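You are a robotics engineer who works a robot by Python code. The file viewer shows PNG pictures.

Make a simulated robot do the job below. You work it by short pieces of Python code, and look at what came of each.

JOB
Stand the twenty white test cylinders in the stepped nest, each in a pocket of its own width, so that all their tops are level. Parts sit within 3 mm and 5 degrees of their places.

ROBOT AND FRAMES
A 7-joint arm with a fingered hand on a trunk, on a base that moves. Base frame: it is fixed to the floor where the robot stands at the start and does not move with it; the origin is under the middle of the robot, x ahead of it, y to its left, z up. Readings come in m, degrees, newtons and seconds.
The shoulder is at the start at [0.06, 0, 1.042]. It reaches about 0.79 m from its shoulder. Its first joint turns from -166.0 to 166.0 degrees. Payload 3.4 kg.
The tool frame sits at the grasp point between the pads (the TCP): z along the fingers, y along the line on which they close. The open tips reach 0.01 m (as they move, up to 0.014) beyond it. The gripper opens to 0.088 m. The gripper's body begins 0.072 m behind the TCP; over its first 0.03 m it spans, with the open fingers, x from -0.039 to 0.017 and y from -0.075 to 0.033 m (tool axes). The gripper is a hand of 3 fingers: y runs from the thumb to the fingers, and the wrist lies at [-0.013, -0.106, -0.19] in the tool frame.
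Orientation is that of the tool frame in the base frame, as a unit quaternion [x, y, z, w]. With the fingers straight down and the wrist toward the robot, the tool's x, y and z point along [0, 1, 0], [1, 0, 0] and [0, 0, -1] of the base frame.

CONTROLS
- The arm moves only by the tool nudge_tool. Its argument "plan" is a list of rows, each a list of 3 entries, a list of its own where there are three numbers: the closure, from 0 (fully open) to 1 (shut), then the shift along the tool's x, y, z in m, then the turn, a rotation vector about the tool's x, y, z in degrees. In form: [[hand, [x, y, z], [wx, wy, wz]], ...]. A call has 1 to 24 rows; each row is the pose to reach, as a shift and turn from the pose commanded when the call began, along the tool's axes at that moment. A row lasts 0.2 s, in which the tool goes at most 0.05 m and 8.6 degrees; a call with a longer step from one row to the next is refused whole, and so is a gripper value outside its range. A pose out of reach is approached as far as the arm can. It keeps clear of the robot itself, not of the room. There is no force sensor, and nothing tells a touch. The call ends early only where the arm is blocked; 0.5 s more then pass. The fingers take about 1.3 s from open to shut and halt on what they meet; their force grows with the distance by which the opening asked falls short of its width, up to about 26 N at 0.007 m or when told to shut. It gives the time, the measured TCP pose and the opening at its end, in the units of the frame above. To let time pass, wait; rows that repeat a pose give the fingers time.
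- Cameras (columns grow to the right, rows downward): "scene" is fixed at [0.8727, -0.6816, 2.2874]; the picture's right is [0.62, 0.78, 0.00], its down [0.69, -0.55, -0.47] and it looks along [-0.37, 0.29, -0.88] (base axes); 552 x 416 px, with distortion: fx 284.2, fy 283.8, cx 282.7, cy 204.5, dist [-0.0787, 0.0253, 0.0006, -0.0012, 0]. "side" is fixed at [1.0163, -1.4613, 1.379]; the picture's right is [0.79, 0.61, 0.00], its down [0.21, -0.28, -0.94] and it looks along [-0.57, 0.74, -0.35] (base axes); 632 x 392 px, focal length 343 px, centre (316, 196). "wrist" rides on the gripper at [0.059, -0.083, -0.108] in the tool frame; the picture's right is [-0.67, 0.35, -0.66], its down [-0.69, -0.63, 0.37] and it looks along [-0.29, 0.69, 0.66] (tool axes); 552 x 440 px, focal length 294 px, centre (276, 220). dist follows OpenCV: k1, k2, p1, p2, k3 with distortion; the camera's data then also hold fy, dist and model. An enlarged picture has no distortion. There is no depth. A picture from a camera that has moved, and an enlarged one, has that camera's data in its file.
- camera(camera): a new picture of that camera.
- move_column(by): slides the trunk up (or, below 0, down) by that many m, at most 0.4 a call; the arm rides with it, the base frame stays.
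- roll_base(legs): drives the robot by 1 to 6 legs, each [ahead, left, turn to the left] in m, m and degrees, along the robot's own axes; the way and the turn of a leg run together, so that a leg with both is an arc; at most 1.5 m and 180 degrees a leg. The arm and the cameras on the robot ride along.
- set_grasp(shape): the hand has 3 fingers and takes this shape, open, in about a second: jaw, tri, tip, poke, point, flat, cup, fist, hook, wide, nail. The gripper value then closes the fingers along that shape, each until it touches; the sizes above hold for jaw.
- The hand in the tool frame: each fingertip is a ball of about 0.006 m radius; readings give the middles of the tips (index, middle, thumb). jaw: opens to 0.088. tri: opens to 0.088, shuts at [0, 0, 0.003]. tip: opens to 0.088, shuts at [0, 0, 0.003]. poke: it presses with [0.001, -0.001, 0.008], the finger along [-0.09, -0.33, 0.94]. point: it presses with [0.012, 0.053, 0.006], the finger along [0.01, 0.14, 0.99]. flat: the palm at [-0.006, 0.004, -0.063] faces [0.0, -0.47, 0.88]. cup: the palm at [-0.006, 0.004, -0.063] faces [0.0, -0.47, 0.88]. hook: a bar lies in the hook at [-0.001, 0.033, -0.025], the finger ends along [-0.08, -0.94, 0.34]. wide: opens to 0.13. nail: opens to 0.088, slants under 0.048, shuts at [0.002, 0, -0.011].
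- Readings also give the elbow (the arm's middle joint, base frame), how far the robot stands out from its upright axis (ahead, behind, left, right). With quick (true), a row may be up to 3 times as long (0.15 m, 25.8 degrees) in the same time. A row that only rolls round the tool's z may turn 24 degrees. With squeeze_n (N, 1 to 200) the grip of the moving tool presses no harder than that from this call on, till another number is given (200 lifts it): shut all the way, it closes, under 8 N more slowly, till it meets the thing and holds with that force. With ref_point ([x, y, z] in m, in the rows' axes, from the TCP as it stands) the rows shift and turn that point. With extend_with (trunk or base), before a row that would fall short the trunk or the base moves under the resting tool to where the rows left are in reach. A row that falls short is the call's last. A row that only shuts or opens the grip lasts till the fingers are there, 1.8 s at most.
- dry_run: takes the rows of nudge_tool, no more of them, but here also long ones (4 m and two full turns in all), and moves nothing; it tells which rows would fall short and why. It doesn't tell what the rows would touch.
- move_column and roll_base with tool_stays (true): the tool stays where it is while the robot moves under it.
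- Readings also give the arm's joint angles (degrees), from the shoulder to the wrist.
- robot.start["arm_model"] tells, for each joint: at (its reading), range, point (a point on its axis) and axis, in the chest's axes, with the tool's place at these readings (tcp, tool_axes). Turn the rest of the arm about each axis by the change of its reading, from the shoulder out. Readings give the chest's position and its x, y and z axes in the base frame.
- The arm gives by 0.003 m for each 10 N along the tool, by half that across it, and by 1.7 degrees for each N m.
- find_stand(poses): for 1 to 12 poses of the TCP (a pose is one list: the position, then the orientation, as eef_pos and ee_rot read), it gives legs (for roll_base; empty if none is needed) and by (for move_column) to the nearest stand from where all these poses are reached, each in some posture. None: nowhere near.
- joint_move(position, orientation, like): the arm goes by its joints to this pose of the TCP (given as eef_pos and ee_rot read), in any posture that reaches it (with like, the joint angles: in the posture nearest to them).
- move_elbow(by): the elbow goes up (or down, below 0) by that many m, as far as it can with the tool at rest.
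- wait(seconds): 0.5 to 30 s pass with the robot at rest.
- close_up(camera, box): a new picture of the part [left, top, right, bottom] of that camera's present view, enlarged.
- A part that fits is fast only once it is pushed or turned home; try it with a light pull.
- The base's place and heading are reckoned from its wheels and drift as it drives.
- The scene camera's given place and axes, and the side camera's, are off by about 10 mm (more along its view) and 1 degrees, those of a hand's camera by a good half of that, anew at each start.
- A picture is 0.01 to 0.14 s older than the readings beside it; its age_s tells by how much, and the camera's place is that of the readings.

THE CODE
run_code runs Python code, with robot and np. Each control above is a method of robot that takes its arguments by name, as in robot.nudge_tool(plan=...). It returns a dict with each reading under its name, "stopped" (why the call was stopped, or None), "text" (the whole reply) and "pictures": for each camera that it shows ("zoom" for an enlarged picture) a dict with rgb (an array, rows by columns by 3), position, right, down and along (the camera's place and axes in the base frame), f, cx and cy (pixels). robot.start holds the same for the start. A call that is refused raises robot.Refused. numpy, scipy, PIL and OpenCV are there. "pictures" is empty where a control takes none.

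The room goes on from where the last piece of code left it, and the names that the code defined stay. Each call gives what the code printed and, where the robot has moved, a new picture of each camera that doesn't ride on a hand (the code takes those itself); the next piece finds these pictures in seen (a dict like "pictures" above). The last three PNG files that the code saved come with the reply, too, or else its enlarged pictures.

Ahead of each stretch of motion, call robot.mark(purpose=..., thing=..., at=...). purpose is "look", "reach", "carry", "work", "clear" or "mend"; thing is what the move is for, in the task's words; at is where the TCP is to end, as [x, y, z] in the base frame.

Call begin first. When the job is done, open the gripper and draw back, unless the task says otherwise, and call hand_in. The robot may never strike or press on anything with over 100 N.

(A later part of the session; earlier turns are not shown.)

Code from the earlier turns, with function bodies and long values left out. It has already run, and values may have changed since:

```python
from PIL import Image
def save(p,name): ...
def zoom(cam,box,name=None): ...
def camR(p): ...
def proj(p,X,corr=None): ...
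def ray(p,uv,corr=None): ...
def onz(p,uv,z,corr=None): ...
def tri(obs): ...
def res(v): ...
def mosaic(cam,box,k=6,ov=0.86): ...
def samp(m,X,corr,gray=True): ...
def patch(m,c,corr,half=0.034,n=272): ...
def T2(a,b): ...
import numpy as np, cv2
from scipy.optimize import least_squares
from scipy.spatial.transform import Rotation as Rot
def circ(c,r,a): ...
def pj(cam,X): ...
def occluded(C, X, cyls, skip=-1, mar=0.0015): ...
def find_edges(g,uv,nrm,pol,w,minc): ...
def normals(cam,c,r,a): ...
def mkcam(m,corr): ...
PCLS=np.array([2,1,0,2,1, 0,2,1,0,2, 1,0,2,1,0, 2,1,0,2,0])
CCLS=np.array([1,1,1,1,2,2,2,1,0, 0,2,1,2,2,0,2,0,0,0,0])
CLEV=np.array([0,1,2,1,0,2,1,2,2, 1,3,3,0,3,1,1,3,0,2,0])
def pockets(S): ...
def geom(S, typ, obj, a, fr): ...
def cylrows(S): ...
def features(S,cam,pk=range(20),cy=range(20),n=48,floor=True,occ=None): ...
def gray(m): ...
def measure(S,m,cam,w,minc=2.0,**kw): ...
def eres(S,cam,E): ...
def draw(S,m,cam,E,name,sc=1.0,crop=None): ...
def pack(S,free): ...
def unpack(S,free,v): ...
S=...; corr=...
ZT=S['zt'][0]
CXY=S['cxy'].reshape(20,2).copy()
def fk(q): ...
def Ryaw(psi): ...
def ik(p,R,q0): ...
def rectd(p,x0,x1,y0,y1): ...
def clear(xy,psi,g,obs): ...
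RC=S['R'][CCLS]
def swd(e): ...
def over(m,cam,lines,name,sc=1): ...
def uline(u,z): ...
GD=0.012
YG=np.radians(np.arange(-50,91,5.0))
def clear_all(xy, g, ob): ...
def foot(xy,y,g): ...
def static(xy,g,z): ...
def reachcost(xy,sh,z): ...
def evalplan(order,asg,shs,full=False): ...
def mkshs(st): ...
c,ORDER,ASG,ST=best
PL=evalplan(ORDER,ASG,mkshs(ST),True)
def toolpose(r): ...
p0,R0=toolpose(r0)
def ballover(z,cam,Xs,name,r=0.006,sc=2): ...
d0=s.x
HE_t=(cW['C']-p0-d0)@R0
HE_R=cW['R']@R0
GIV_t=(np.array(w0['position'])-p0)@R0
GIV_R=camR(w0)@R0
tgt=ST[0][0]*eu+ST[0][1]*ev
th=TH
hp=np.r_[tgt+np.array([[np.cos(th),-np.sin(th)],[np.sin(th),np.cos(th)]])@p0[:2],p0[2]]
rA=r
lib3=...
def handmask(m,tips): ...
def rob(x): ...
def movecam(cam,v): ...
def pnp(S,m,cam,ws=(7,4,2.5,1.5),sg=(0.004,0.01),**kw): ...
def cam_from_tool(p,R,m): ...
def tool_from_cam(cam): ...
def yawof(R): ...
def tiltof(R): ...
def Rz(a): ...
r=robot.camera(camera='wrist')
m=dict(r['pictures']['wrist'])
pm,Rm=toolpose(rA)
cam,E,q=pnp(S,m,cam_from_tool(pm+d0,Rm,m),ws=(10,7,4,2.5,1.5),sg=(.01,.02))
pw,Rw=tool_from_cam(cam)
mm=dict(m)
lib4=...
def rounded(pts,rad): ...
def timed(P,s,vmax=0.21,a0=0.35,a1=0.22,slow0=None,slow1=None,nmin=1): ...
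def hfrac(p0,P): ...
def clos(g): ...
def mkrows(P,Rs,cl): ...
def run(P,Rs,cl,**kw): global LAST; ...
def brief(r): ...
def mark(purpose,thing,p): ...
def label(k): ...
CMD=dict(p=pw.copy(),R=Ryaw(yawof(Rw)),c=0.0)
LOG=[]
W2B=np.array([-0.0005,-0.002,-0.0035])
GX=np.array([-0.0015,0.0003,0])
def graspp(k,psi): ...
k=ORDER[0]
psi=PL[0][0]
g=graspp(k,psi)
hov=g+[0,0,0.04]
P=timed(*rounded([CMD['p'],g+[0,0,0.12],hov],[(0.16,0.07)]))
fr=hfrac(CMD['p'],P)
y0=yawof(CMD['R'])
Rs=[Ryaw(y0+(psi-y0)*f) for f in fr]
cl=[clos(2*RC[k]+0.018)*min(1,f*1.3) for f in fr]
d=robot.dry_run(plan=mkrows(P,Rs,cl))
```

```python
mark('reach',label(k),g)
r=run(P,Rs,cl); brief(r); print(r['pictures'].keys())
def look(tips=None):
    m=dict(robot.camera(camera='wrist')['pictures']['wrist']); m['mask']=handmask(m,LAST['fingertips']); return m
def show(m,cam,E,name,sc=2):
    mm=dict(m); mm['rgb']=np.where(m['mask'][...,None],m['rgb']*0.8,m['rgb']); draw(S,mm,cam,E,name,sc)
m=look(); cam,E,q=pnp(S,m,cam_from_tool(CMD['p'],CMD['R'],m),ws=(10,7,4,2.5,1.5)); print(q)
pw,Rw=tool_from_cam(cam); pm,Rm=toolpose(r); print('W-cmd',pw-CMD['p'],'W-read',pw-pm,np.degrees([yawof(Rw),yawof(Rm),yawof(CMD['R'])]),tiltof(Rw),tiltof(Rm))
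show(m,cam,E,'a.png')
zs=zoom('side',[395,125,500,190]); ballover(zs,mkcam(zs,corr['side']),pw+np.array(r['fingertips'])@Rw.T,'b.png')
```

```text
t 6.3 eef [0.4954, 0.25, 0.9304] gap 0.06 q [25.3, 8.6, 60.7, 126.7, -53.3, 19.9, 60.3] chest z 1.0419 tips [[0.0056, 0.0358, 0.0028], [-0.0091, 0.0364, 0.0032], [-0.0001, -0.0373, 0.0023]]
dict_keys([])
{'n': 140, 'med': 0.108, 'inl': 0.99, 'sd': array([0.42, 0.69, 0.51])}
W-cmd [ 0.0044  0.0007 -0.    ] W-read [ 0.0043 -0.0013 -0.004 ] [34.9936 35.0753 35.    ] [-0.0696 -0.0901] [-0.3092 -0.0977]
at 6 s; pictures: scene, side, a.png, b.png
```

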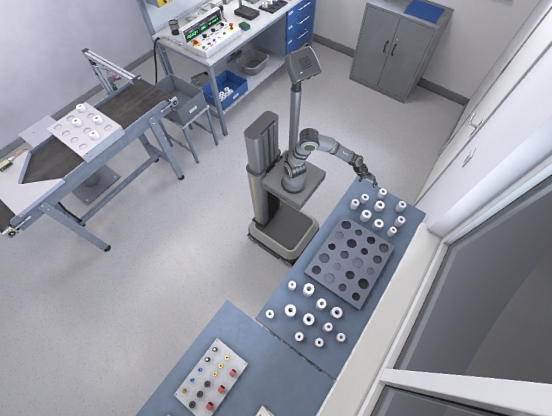

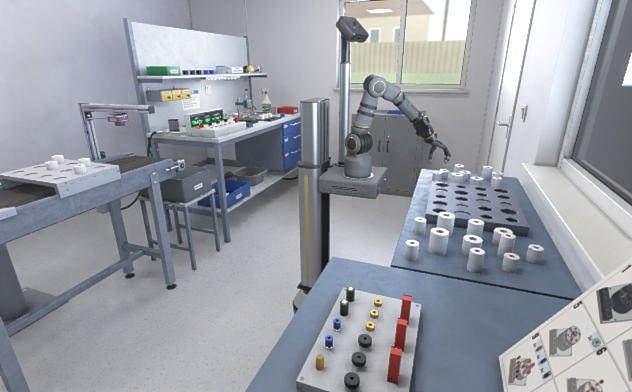

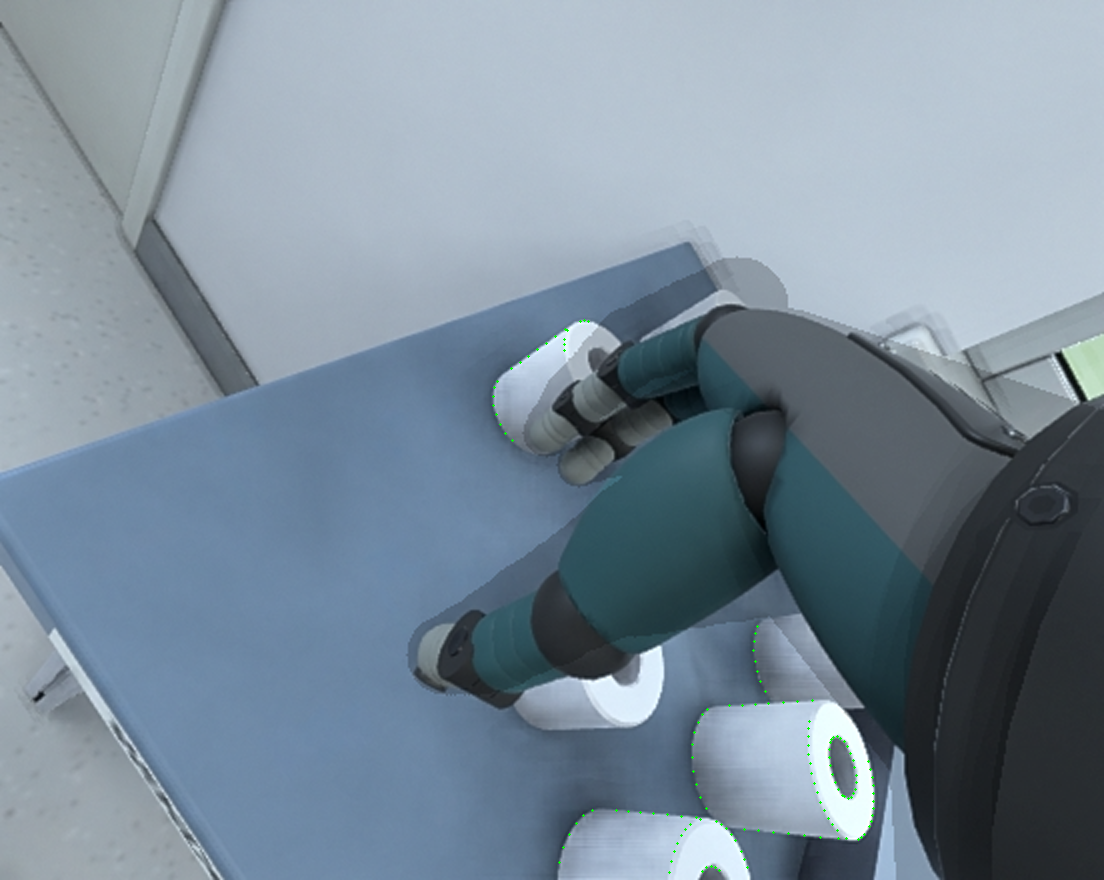

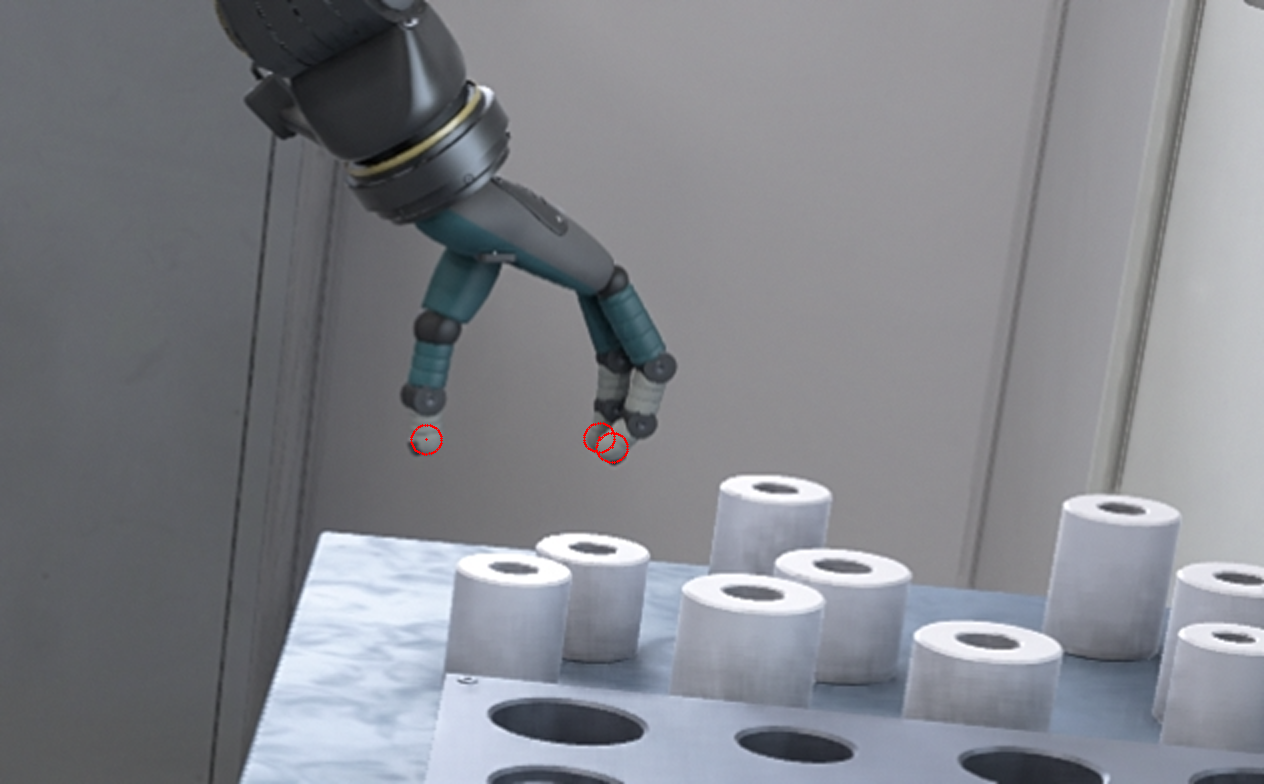

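```python
print(r['text'])
zc=zoom('scene',[325,160,417,229],'a.png')
zs=zoom('side',[410,140,515,205],'b.png')
def overlay(z,cam,S,name,ks=range(20),sc=2,pk=()):
    im=cv2.resize(np.asarray(z['rgb']).astype(np.uint8),None,fx=sc,fy=sc,interpolation=cv2.INTER_CUBIC); a=np.linspace(0,6.283,40); rows=cylrows(S)
    for k in ks:
        for p in pj(cam,circ([rows[k,0],rows[k,1],rows[k,3]-0.001],rows[k,4],a)): cv2.circle(im,(int(p[0]*sc),int(p[1]*sc)),1,(255,0,0),-1)
    for i in pk:
        for p in pj(cam,circ(np.r_[pockets(S)[i],ZT],S['pr'][PCLS[i]]+.002,a)): cv2.circle(im,(int(p[0]*sc),int(p[1]*sc)),1,(255,255,0),-1)
    Image.fromarray(im).save(name)
overlay(zc,mkcam(zc,corr['scene']),S,'a.png',pk=range(20)); overlay(zs,mkcam(zs,corr['side']),S,'b.png',pk=range(20))
```

```text
clock: 6.3
eef_pos: [0.4954, 0.25, 0.9304]
ee_rot: [0.461, 0.887, -0.002, 0.002]
finger_gap: 0.06
shape: jaw
fingertips: [[0.0056, 0.0358, 0.0028], [-0.0091, 0.0364, 0.0032], [-0.0001, -0.0373, 0.0023]]
joint angles: [25.3, 8.6, 60.7, 126.7, -53.3, 19.9, 60.3]
elbow: [0.2755, -0.038, 1.2969]
joints allow a turn about the tool's z of: [180.0, -210.0]
trunk travel left (down, up): [-0.515, 0.075]
robot x, y, heading: [0.1629, -0.0745, 16.6]
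stands out: [0.478, 0.263, 0.277, 0.274]
chest position: [0.1569, -0.0767, 1.0419]
chest axes: [[0.9588, 0.284, 0.0004], [-0.284, 0.9588, -0.0007], [-0.0006, 0.0006, 1.0]]
at 6 s; pictures: a.png, b.png
```

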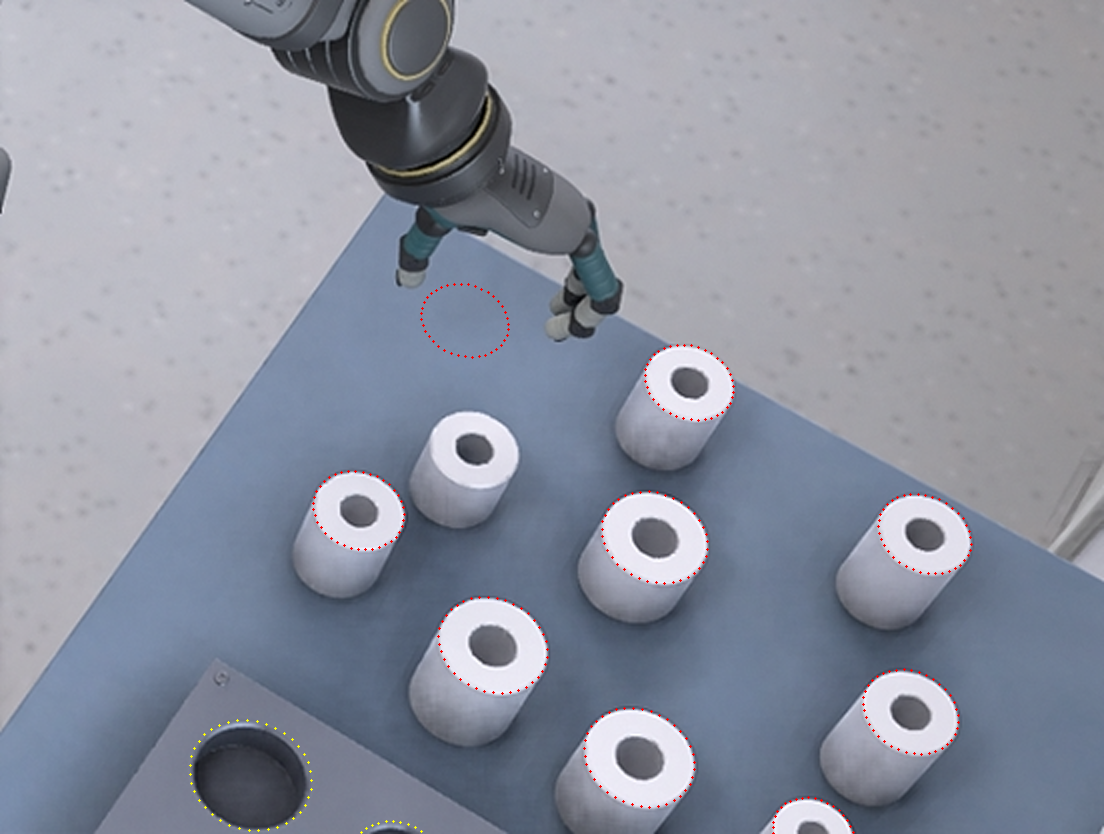

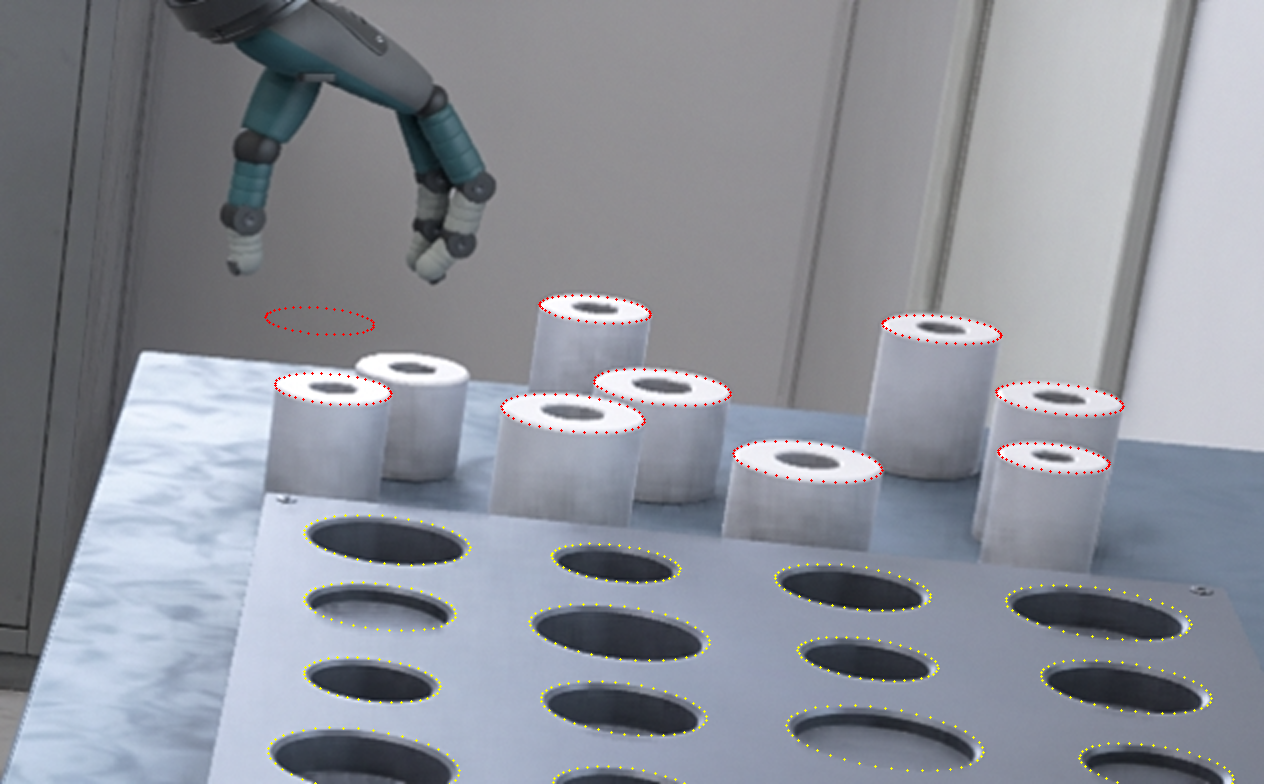

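```python
def fitcyl(S,k,views,ws=(4,2.5,1.5),fitz=False):
    S=dict(S); S['cxy']=S['cxy'].copy(); S['ctop']=S['ctop'].copy()
    for w in ws:
        Es=[measure(S,m,cam,w,2.0,pk=[],cy=[k]) for m,cam in views]
        def setv(v):
            S2=dict(S); S2['cxy']=S['cxy'].copy(); S2['ctop']=S['ctop'].copy(); S2['cxy'][2*k:2*k+2]+=v[:2]; S2['ctop'][k]+=v[2]; return S2
        def f(v): S2=setv(v); return np.r_[np.concatenate([rob(eres(S2,cam,E)/max(.3,w/5)) for (m,cam),E in zip(views,Es)]),v[2]/(0.01 if fitz else 1e-6)]
        s=least_squares(f,np.zeros(3),x_scale=1e-3); S=setv(s.x)
    rr=[eres(S,cam,E) for (m,cam),E in zip(views,Es)]
    return np.r_[S['cxy'][2*k:2*k+2],S['ctop'][k]],[(len(x),round(float(np.median(abs(x))),2) if len(x) else None) for x in rr]
X=tri([(zc,(473/2,448/2),corr['scene']),(zs,(412/2,367/2),corr['side'])]); print(X)
S['cxy'][0:2]=X[:2]
X,q=fitcyl(S,0,[(zc,mkcam(zc,corr['scene'])),(zs,mkcam(zs,corr['side']))],fitz=True); print(X,q,X[:2]-CXY[0])
print(fitcyl(S,0,[(m,cam)]))
S['cxy'][0:2]=X[:2]
C2=S['cxy'].reshape(20,2)
cl_=clear_all(C2[0],2*RC[0]+.016,np.c_[C2,RC][1:9]).min(1)
print([(int(round(np.degrees(y))),int(c*1000)) for y,c in zip(YG,cl_)])
print(np.linalg.norm(C2[:9]-C2[0],axis=1)-RC[:9]-RC[0])
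```

```text
[0.5505 0.1956 0.8987]
[0.5509 0.1961 0.8985] [(92, 0.11), (72, 0.15)] [ 0.0545 -0.0508]
(array([0.5507, 0.1966, 0.8985]), [(44, 0.09)])
[(-50, 8), (-45, 12), (-40, 16), (-35, 19), (-30, 22), (-25, 25), (-20, 22), (-15, 19), (-10, 17), (-5, 16), (0, 15), (5, 15), (10, 15), (15, 16), (20, 16), (25, 16), (30, 15), (35, 14), (40, 13), (45, 13), (50, 13), (55, 10), (60, 8), (65, 6), (70, 5), (75, 4), (80, 4), (85, 4), (90, 4)]
[-0.043   0.0702  0.1663  0.0306  0.0469  0.0686  0.1288  0.1873  0.2021]
at 6 s; pictures: none, as the robot has not moved
```

```python
OBS=[dict(pc=np.array([0.6486,-0.179,1.1637]),Rc=Ryaw(np.radians(16.2788)),pw=np.array([0.6486,-0.179,1.1637]),yw=np.radians(16.2788),w=0.5),
     dict(pc=CMD['p'].copy(),Rc=CMD['R'].copy(),pw=pw.copy(),yw=yawof(Rw),w=1.0)]
def regauge(verbose=True):
    # best rigid shift and turn of my commanded frame onto the measured one
    A=np.array([o['pc'] for o in OBS]); B=np.array([o['pw'] for o in OBS]); w=np.array([o['w'] for o in OBS])
    a=np.average(A,0,w); b=np.average(B,0,w); dA=A-a; dB=B-b
    t=np.arctan2((w*(dA[:,0]*dB[:,1]-dA[:,1]*dB[:,0])).sum(),(w*(dA[:,:2]*dB[:,:2]).sum(1)).sum()+0.004); Q=Rz(t)
    for o in OBS: o['pc']=Q@(o['pc']-a)+b; o['Rc']=Q@o['Rc']
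    CMD['p']=Q@(CMD['p']-a)+b; CMD['R']=Q@CMD['R']
    if verbose: print('regauge %.2f deg'%np.degrees(t),'last resid mm',(1000*(OBS[-1]['pw']-OBS[-1]['pc'])).round(1),'yaw resid %.2f'%np.degrees(OBS[-1]['yw']-yawof(OBS[-1]['Rc'])))
regauge()
PL=[list(x) for x in PL]; PL[0][0]=np.radians(20)
psi=PL[0][0]; g=graspp(k,psi); hov=g+[0,0,0.034]
a=CMD['p']; P=timed(*rounded([a,0.25*a+0.75*hov+[0,0,0.022],hov],[0.05]))
fr=hfrac(a,P); y0=yawof(CMD['R']); Rs=[Ryaw(y0+(psi-y0)*f) for f in fr]; cl=[CMD['c']]*len(P)
print(P)
mark('reach',label(k),g); r=run(P,Rs,cl); brief(r)
m=look(); cam,E,q=pnp(S,m,cam_from_tool(CMD['p'],CMD['R'],m)); print(q)
pw,Rw=tool_from_cam(cam); pm,Rm=toolpose(r); print('W-cmd',pw-CMD['p'],'W-read',pw-pm,np.degrees([yawof(Rw),yawof(Rm),yawof(CMD['R'])]),tiltof(Rw),tiltof(Rm))
print(fitcyl(S,k,[(m,cam)])); show(m,cam,E,'a.png')
```

```text
regauge -0.52 deg last resid mm [ 0.2 -0.2 -0. ] yaw resid 0.52
[[0.506  0.2423 0.9294]
 [0.5217 0.2264 0.9342]
 [0.5379 0.2099 0.9325]
 [0.547  0.2006 0.9253]
 [0.5501 0.1974 0.9205]]
t 7.8 eef [0.5467, 0.1983, 0.9244] gap 0.06 q [25.4, 9.5, 52.5, 126.1, -59.6, 22.7, 71.2] chest z 1.0419 tips [[0.0056, 0.0358, 0.0028], [-0.0091, 0.0364, 0.0032], [-0.0001, -0.0373, 0.0023]]
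{'n': 473, 'med': 0.142, 'inl': 0.94, 'sd': array([0.12, 0.2 , 0.16])}
W-cmd [-0.0002 -0.0003  0.    ] W-read [ 0.0032 -0.0012 -0.0039] [20.4574 20.7763 20.    ] [0.0431 0.0238] [-0.0943  0.0651]
(array([0.5507, 0.1965, 0.8985]), [(66, 0.11)])
at 8 s; pictures: scene, side, a.png
```

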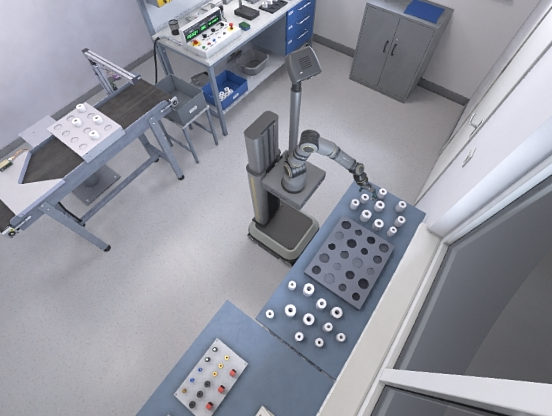

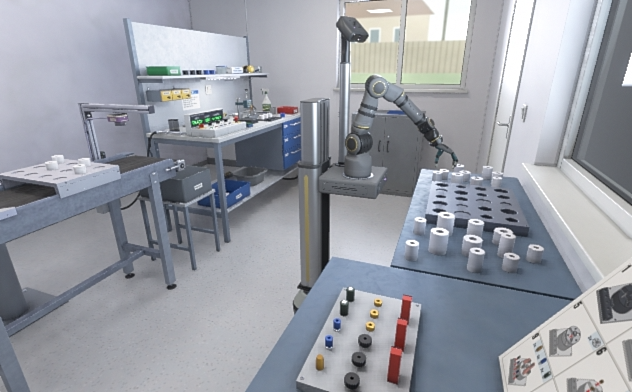

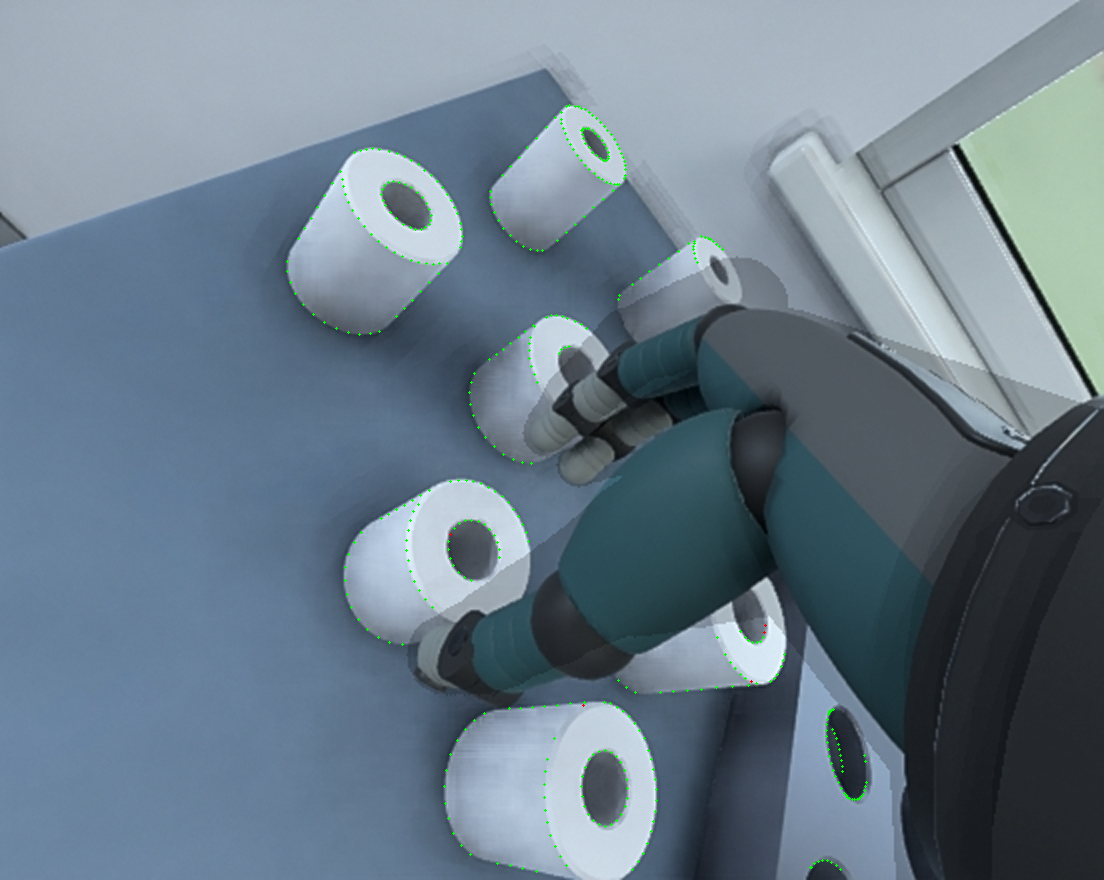

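```python
OBS.append(dict(pc=CMD['p'].copy(),Rc=CMD['R'].copy(),pw=pw.copy(),yw=yawof(Rw),w=1.0))
tc=HE_R@(-HE_t); Rtrue=Rz(np.radians(-0.45))@Rw; HE_R=cam['R']@Rtrue; HE_t=-HE_R.T@tc; print(HE_t, np.degrees(yawof(tool_from_cam(cam)[1])))
for o in OBS: o['yw']-=np.radians(0.45)
regauge()
S['cxy'][0:2]=[0.5507,0.1965]
g=graspp(k,psi); P=timed(*rounded([CMD['p'],g],[]),a0=.3,a1=.15); print(P)
P=np.vstack([P,P[-1]]); Rs=[Ryaw(psi)]*len(P); cl=[CMD['c']]*(len(P)-1)+[1.0]
r=run(P,Rs,cl,squeeze_n=14); brief(r)
m=look(); cam,E,q=pnp(S,m,cam_from_tool(CMD['p'],CMD['R'],m),cy=range(1,20)); print(q)
pw,Rw=tool_from_cam(cam); print('W-cmd',pw-CMD['p'],np.degrees(yawof(Rw)),tiltof(Rw))
print(fitcyl(S,k,[(m,cam)],fitz=True)); E=measure(S,m,cam,2); show(m,cam,E,'a.png')
zs=zoom('side',[400,135,505,200]); ballover(zs,mkcam(zs,corr['side']),pw+np.array(r['fingertips'])@Rw.T,'b.png')
zw=zoom('wrist',[165,190,349,337]); save(zw,'c.png')
```

```text
[ 0.0543 -0.0883 -0.1173] 20.00739366136396
regauge -0.02 deg last resid mm [-0.1 -0.2  0. ] yaw resid 0.03
[[0.55   0.1974 0.9132]
 [0.55   0.1976 0.9   ]
 [0.5499 0.1977 0.8909]
 [0.5499 0.1978 0.8865]]
t 10.6 eef [0.5454, 0.1965, 0.8912] gap 0.0365 q [18.0, 15.2, 45.2, 127.6, -78.3, 22.3, 88.7] chest z 1.0419 tips [[0.0053, 0.0242, 0.003], [-0.0095, 0.0232, 0.0033], [-0.0002, -0.0251, 0.0023]]
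{'n': 372, 'med': 0.112, 'inl': 0.98, 'sd': array([0.1 , 0.27, 0.12])}
W-cmd [-0.0001 -0.0008  0.0003] 20.009277081216258 [0.0048 0.0102]
(array([0.5504, 0.1962, 0.8983]), [(28, 0.1)])
at 11 s; pictures: scene, side, a.png, b.png, c.png
```

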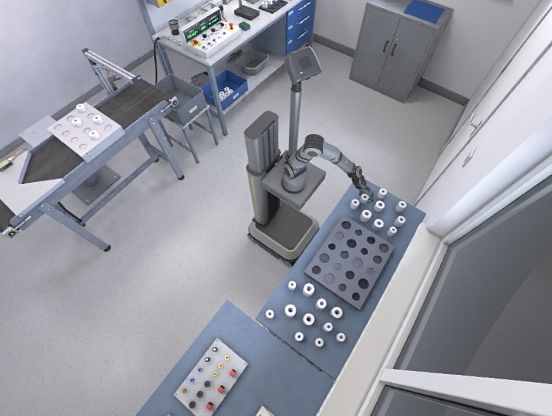

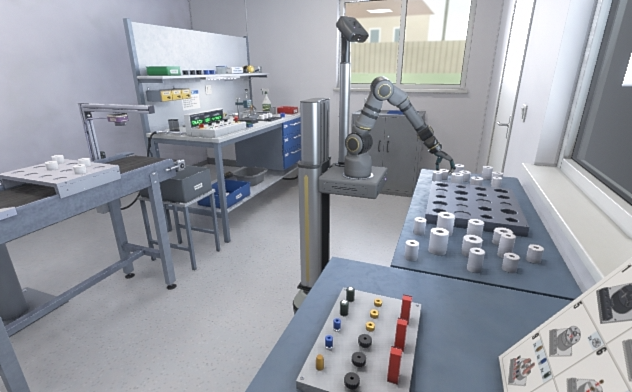

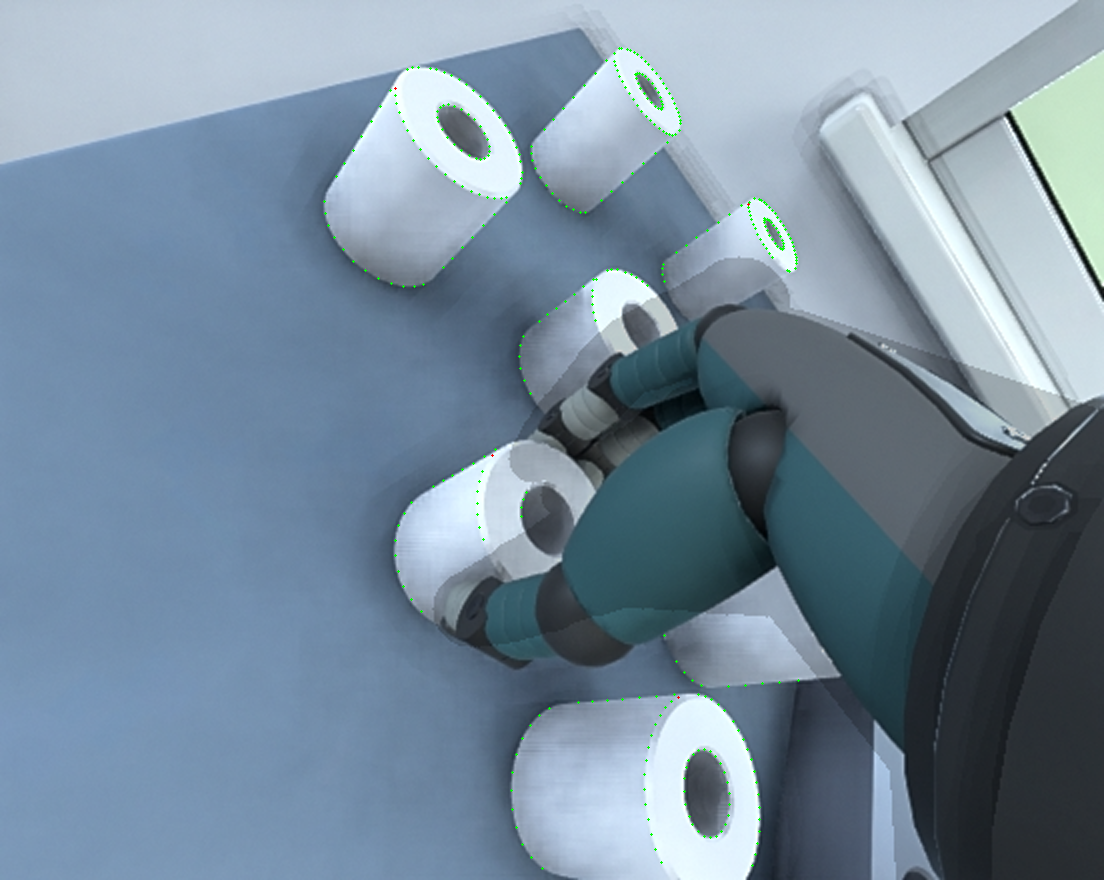

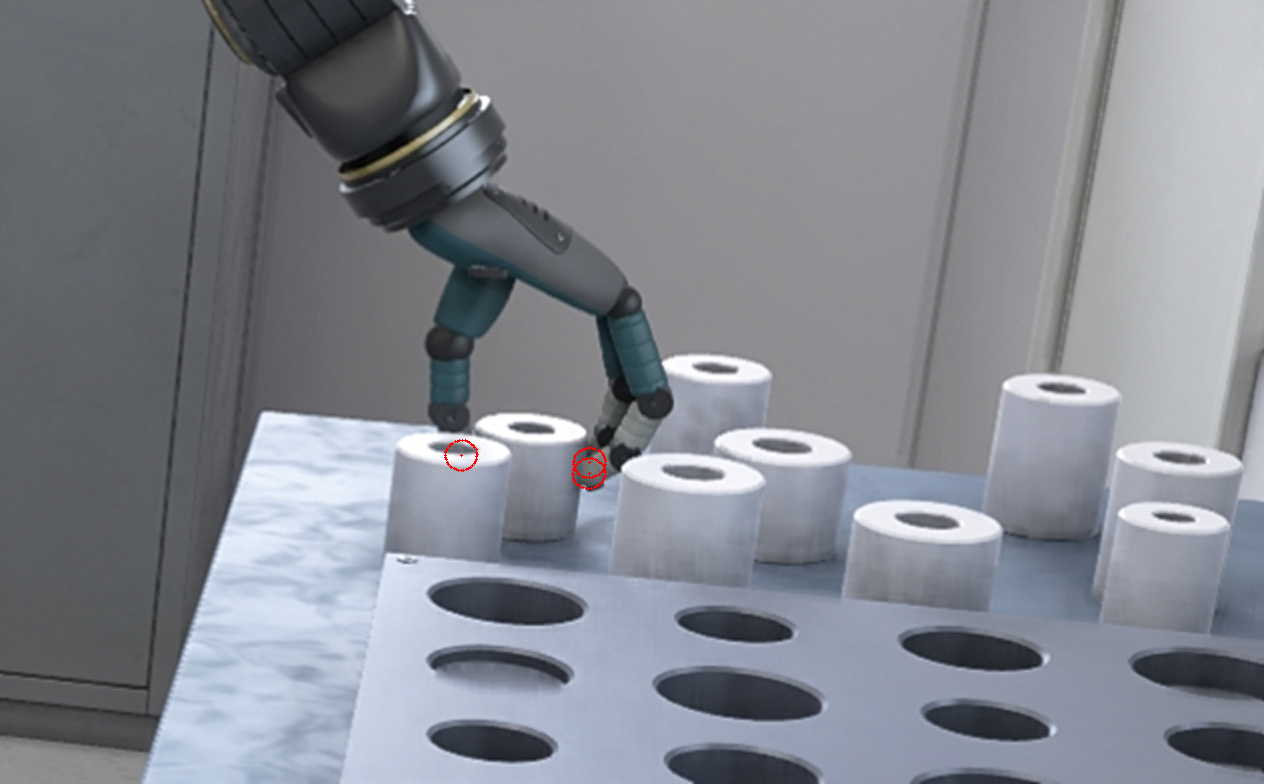

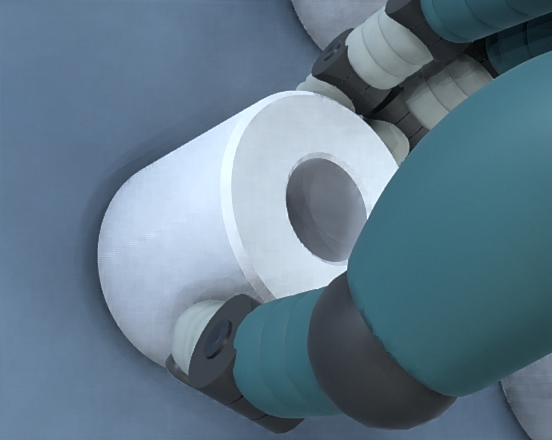

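```python
lib5=r'''
def handchains(tips):
    t=np.array(tips,float); out=[]
    for tip,xd,xp in ((t[0],.008,.012),(t[1],-.012,-.016)):
        y=tip[1]; dd=np.interp(y,[.015,.0235,.036,.0495],[.0155,.0145,.012,.004]); zd=np.interp(y,[.015,.0235,.036,.0495],[-.002,-.004,-.008,-.012])
        yp=np.interp(y,[.015,.0235,.036,.0495],[.046,.049,.053,.054]); zp=np.interp(y,[.015,.0235,.036,.0495],[-.023,-.026,-.031,-.034])
        out.append((np.array([tip,[xd,y+dd,zd],[xp,yp,zp],[xp*.8,.030,-.068]]),np.array([.0065,.008,.0085,.008])))
    y=t[2][1]; dd=np.interp(-y,[.018,.025,.037,.05],[-.008,-.006,-.001,.006])
    out.append((np.array([t[2],[0,y+dd,-.014],[0,np.interp(-y,[.018,.025,.037,.05],[-.032,-.034,-.036,-.036]),-.042],[0,-.025,-.075]]),np.array([.0075,.0085,.009,.012])))
    return out
def handballs(tips,n=4):
    B=[]
    for P,r in handchains(tips):
        for j in range(3):
            for s in np.arange(n)/n: B.append(np.r_[P[j]*(1-s)+P[j+1]*s,r[j]*(1-s)+r[j+1]*s])
        B.append(np.r_[P[3],r[3]])
    return np.array(B)
def tipsat(g): return [[.0055,g/2+.006,.003],[-.0093,g/2+.0062,.003],[0,-g/2-.0072,.0023]]
def handmask(m,tips,held=False):
    cam=dict(C=HE_t,R=HE_R,f=m['f'],cx=m['cx'],cy=m['cy']); H,W=m['rgb'].shape[:2]; mk=np.zeros((H,W),np.uint8)
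    B=handballs(tips,10)
    for j,b in enumerate(B):
        if held and j<62 and b[2]>-0.02: continue
        q=(b[:3]-cam['C'])@cam['R'][2]; p=pj(cam,b[:3]); cv2.circle(mk,(int(p[0]),int(p[1])),int((b[3]+.0008)*m['f']/q),1,-1)
    poly=(np.array([(345,165),(356,150),(400,153),(552,203),(552,440),(448,440),(447,378),(382,283),(318,330),(278,290),(285,258),(310,228),(345,203)],float)-[276,220])/293.5*m['f']+[m['cx'],m['cy']]
    cv2.fillPoly(mk,[poly.astype(np.int32)],1)
    a=np.asarray(m['rgb'],np.float32); teal=(a[...,1]>1.35*a[...,0]+4)&(a[...,1]>0.84*a[...,2])
    teal=cv2.morphologyEx(teal.astype(np.uint8),cv2.MORPH_OPEN,np.ones((5,5),np.uint8))
    return (mk>0)|(cv2.dilate(teal,np.ones((3,3),np.uint8))>0)
def inhand(k,m,top0,ws=(10,6,3,2),tilt_sd=0.05,name=None):
    # pose of the held cylinder in the tool frame: top centre, axis (pointing to its foot)
    S1=dict(S); S1['cxy']=np.zeros(40); S1['ctop']=np.full(20,2.0); F=Ryaw(0); piv=np.array([0,0,2.0-0.015])
    cam0=cam_from_tool(np.array([0,0,2.0])-F@top0,F,m)
    def mv(v):
        Q=Rot.from_rotvec([v[3],v[4],0]).as_matrix(); c=dict(cam0); c['C']=Q@(cam0['C']-piv)+piv+v[:3]; c['R']=cam0['R']@Q.T; return c
    v=np.zeros(5); ks=m['f']/880
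    for w in ws:
        c=mv(v); Fe=features(S1,c,pk=[],cy=[k],n=96,occ=[])
        near=(Fe[:,0]==3)&(np.cos(Fe[:,2]-np.arctan2(c['C'][1],c['C'][0]))>0.2)
        Fe[(Fe[:,0]==3)&~near,4]=0; Fe[Fe[:,0]==4,4]=0
        if w>3.5: Fe=Fe[~near]
        Fe=np.vstack([Fe]+[Fe[Fe[:,0]>=7]]*2)
        uv,ok,b=find_edges(gray(m),Fe[:,5:7],Fe[:,7:9],Fe[:,4],w*max(ks,.6),2.0); Fe=Fe[ok]
        E=dict(typ=Fe[:,0].astype(int),obj=Fe[:,1].astype(int),a=Fe[:,2],fr=Fe[:,3],uv=uv[ok],n=Fe[:,7:9],b=b[ok]); X=geom(S1,E['typ'],E['obj'],E['a'],E['fr'])
        s=least_squares(lambda v: np.r_[0.5*rob(((pj(mv(v),X)-E['uv'])*E['n']).sum(1)/max(.4,w/5)),v[:3]/0.002,v[3:]/tilt_sd],v,x_scale=1e-3); v=s.x
    c=mv(v); p,R=tool_from_cam(c); r=eres(S1,c,E); cov=np.linalg.inv(s.jac.T@s.jac)
    if name:
        mm=dict(m); mm['rgb']=np.where(m['mask'][...,None],m['rgb']*0.8,m['rgb']); draw(S1,mm,c,E,name,1.5)
    return (np.array([0,0,2.0])-p)@R, np.array([0,0,-1.])@R, dict(n=len(r),med=round(float(np.median(abs(r))),2),inl=round(float((abs(r)<1).mean()),2),sd=(np.sqrt(np.diag(cov))*[1e3,1e3,1e3,57,57]).round(2))
HBOX=[135,180,319,327]
def lookheld():
    z=dict(zoom('wrist',HBOX)); z['mask']=handmask(z,LAST['fingertips'],True); return z
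'''
open('lib5.py','w').write(lib5); exec(lib5)
z=lookheld(); top,ax,q=inhand(k,z,GX+[0,0,-GD],name='a.png'); print(top,ax,q,'expected',(np.array([0.5504,0.1962,0.8985])-pw)@Rw)
def handover(z,cam,p,R,tips,name,sc=2):
    im=cv2.resize(np.asarray(z['rgb']).astype(np.uint8),None,fx=sc,fy=sc,interpolation=cv2.INTER_CUBIC)
    for P,rr in handchains(tips):
        for X,ra in zip(p+P@R.T,rr):
            u=pj(cam,X); cv2.circle(im,(int(u[0]*sc),int(u[1]*sc)),int(sc*ra*cam['f']/((X-cam['C'])@cam['R'][2])),(255,0,0),1)
    Image.fromarray(im).save(name)
handover(zs,mkcam(zs,corr['side']),pw,Rw,r['fingertips'],'b.png')
zc=zoom('scene',[325,160,417,229]); handover(zc,mkcam(zc,corr['scene']),pw,Rw,r['fingertips'],'c.png')
```

```text
[-0.0011  0.0004 -0.0115] [ 0.0007 -0.0011  1.    ] {'n': 131, 'med': 0.12, 'inl': 0.98, 'sd': array([0.1 , 0.04, 0.13, 0.08, 0.09])} expected [-0.001   0.0003 -0.0118]
at 11 s; pictures: a.png, b.png, c.png
```

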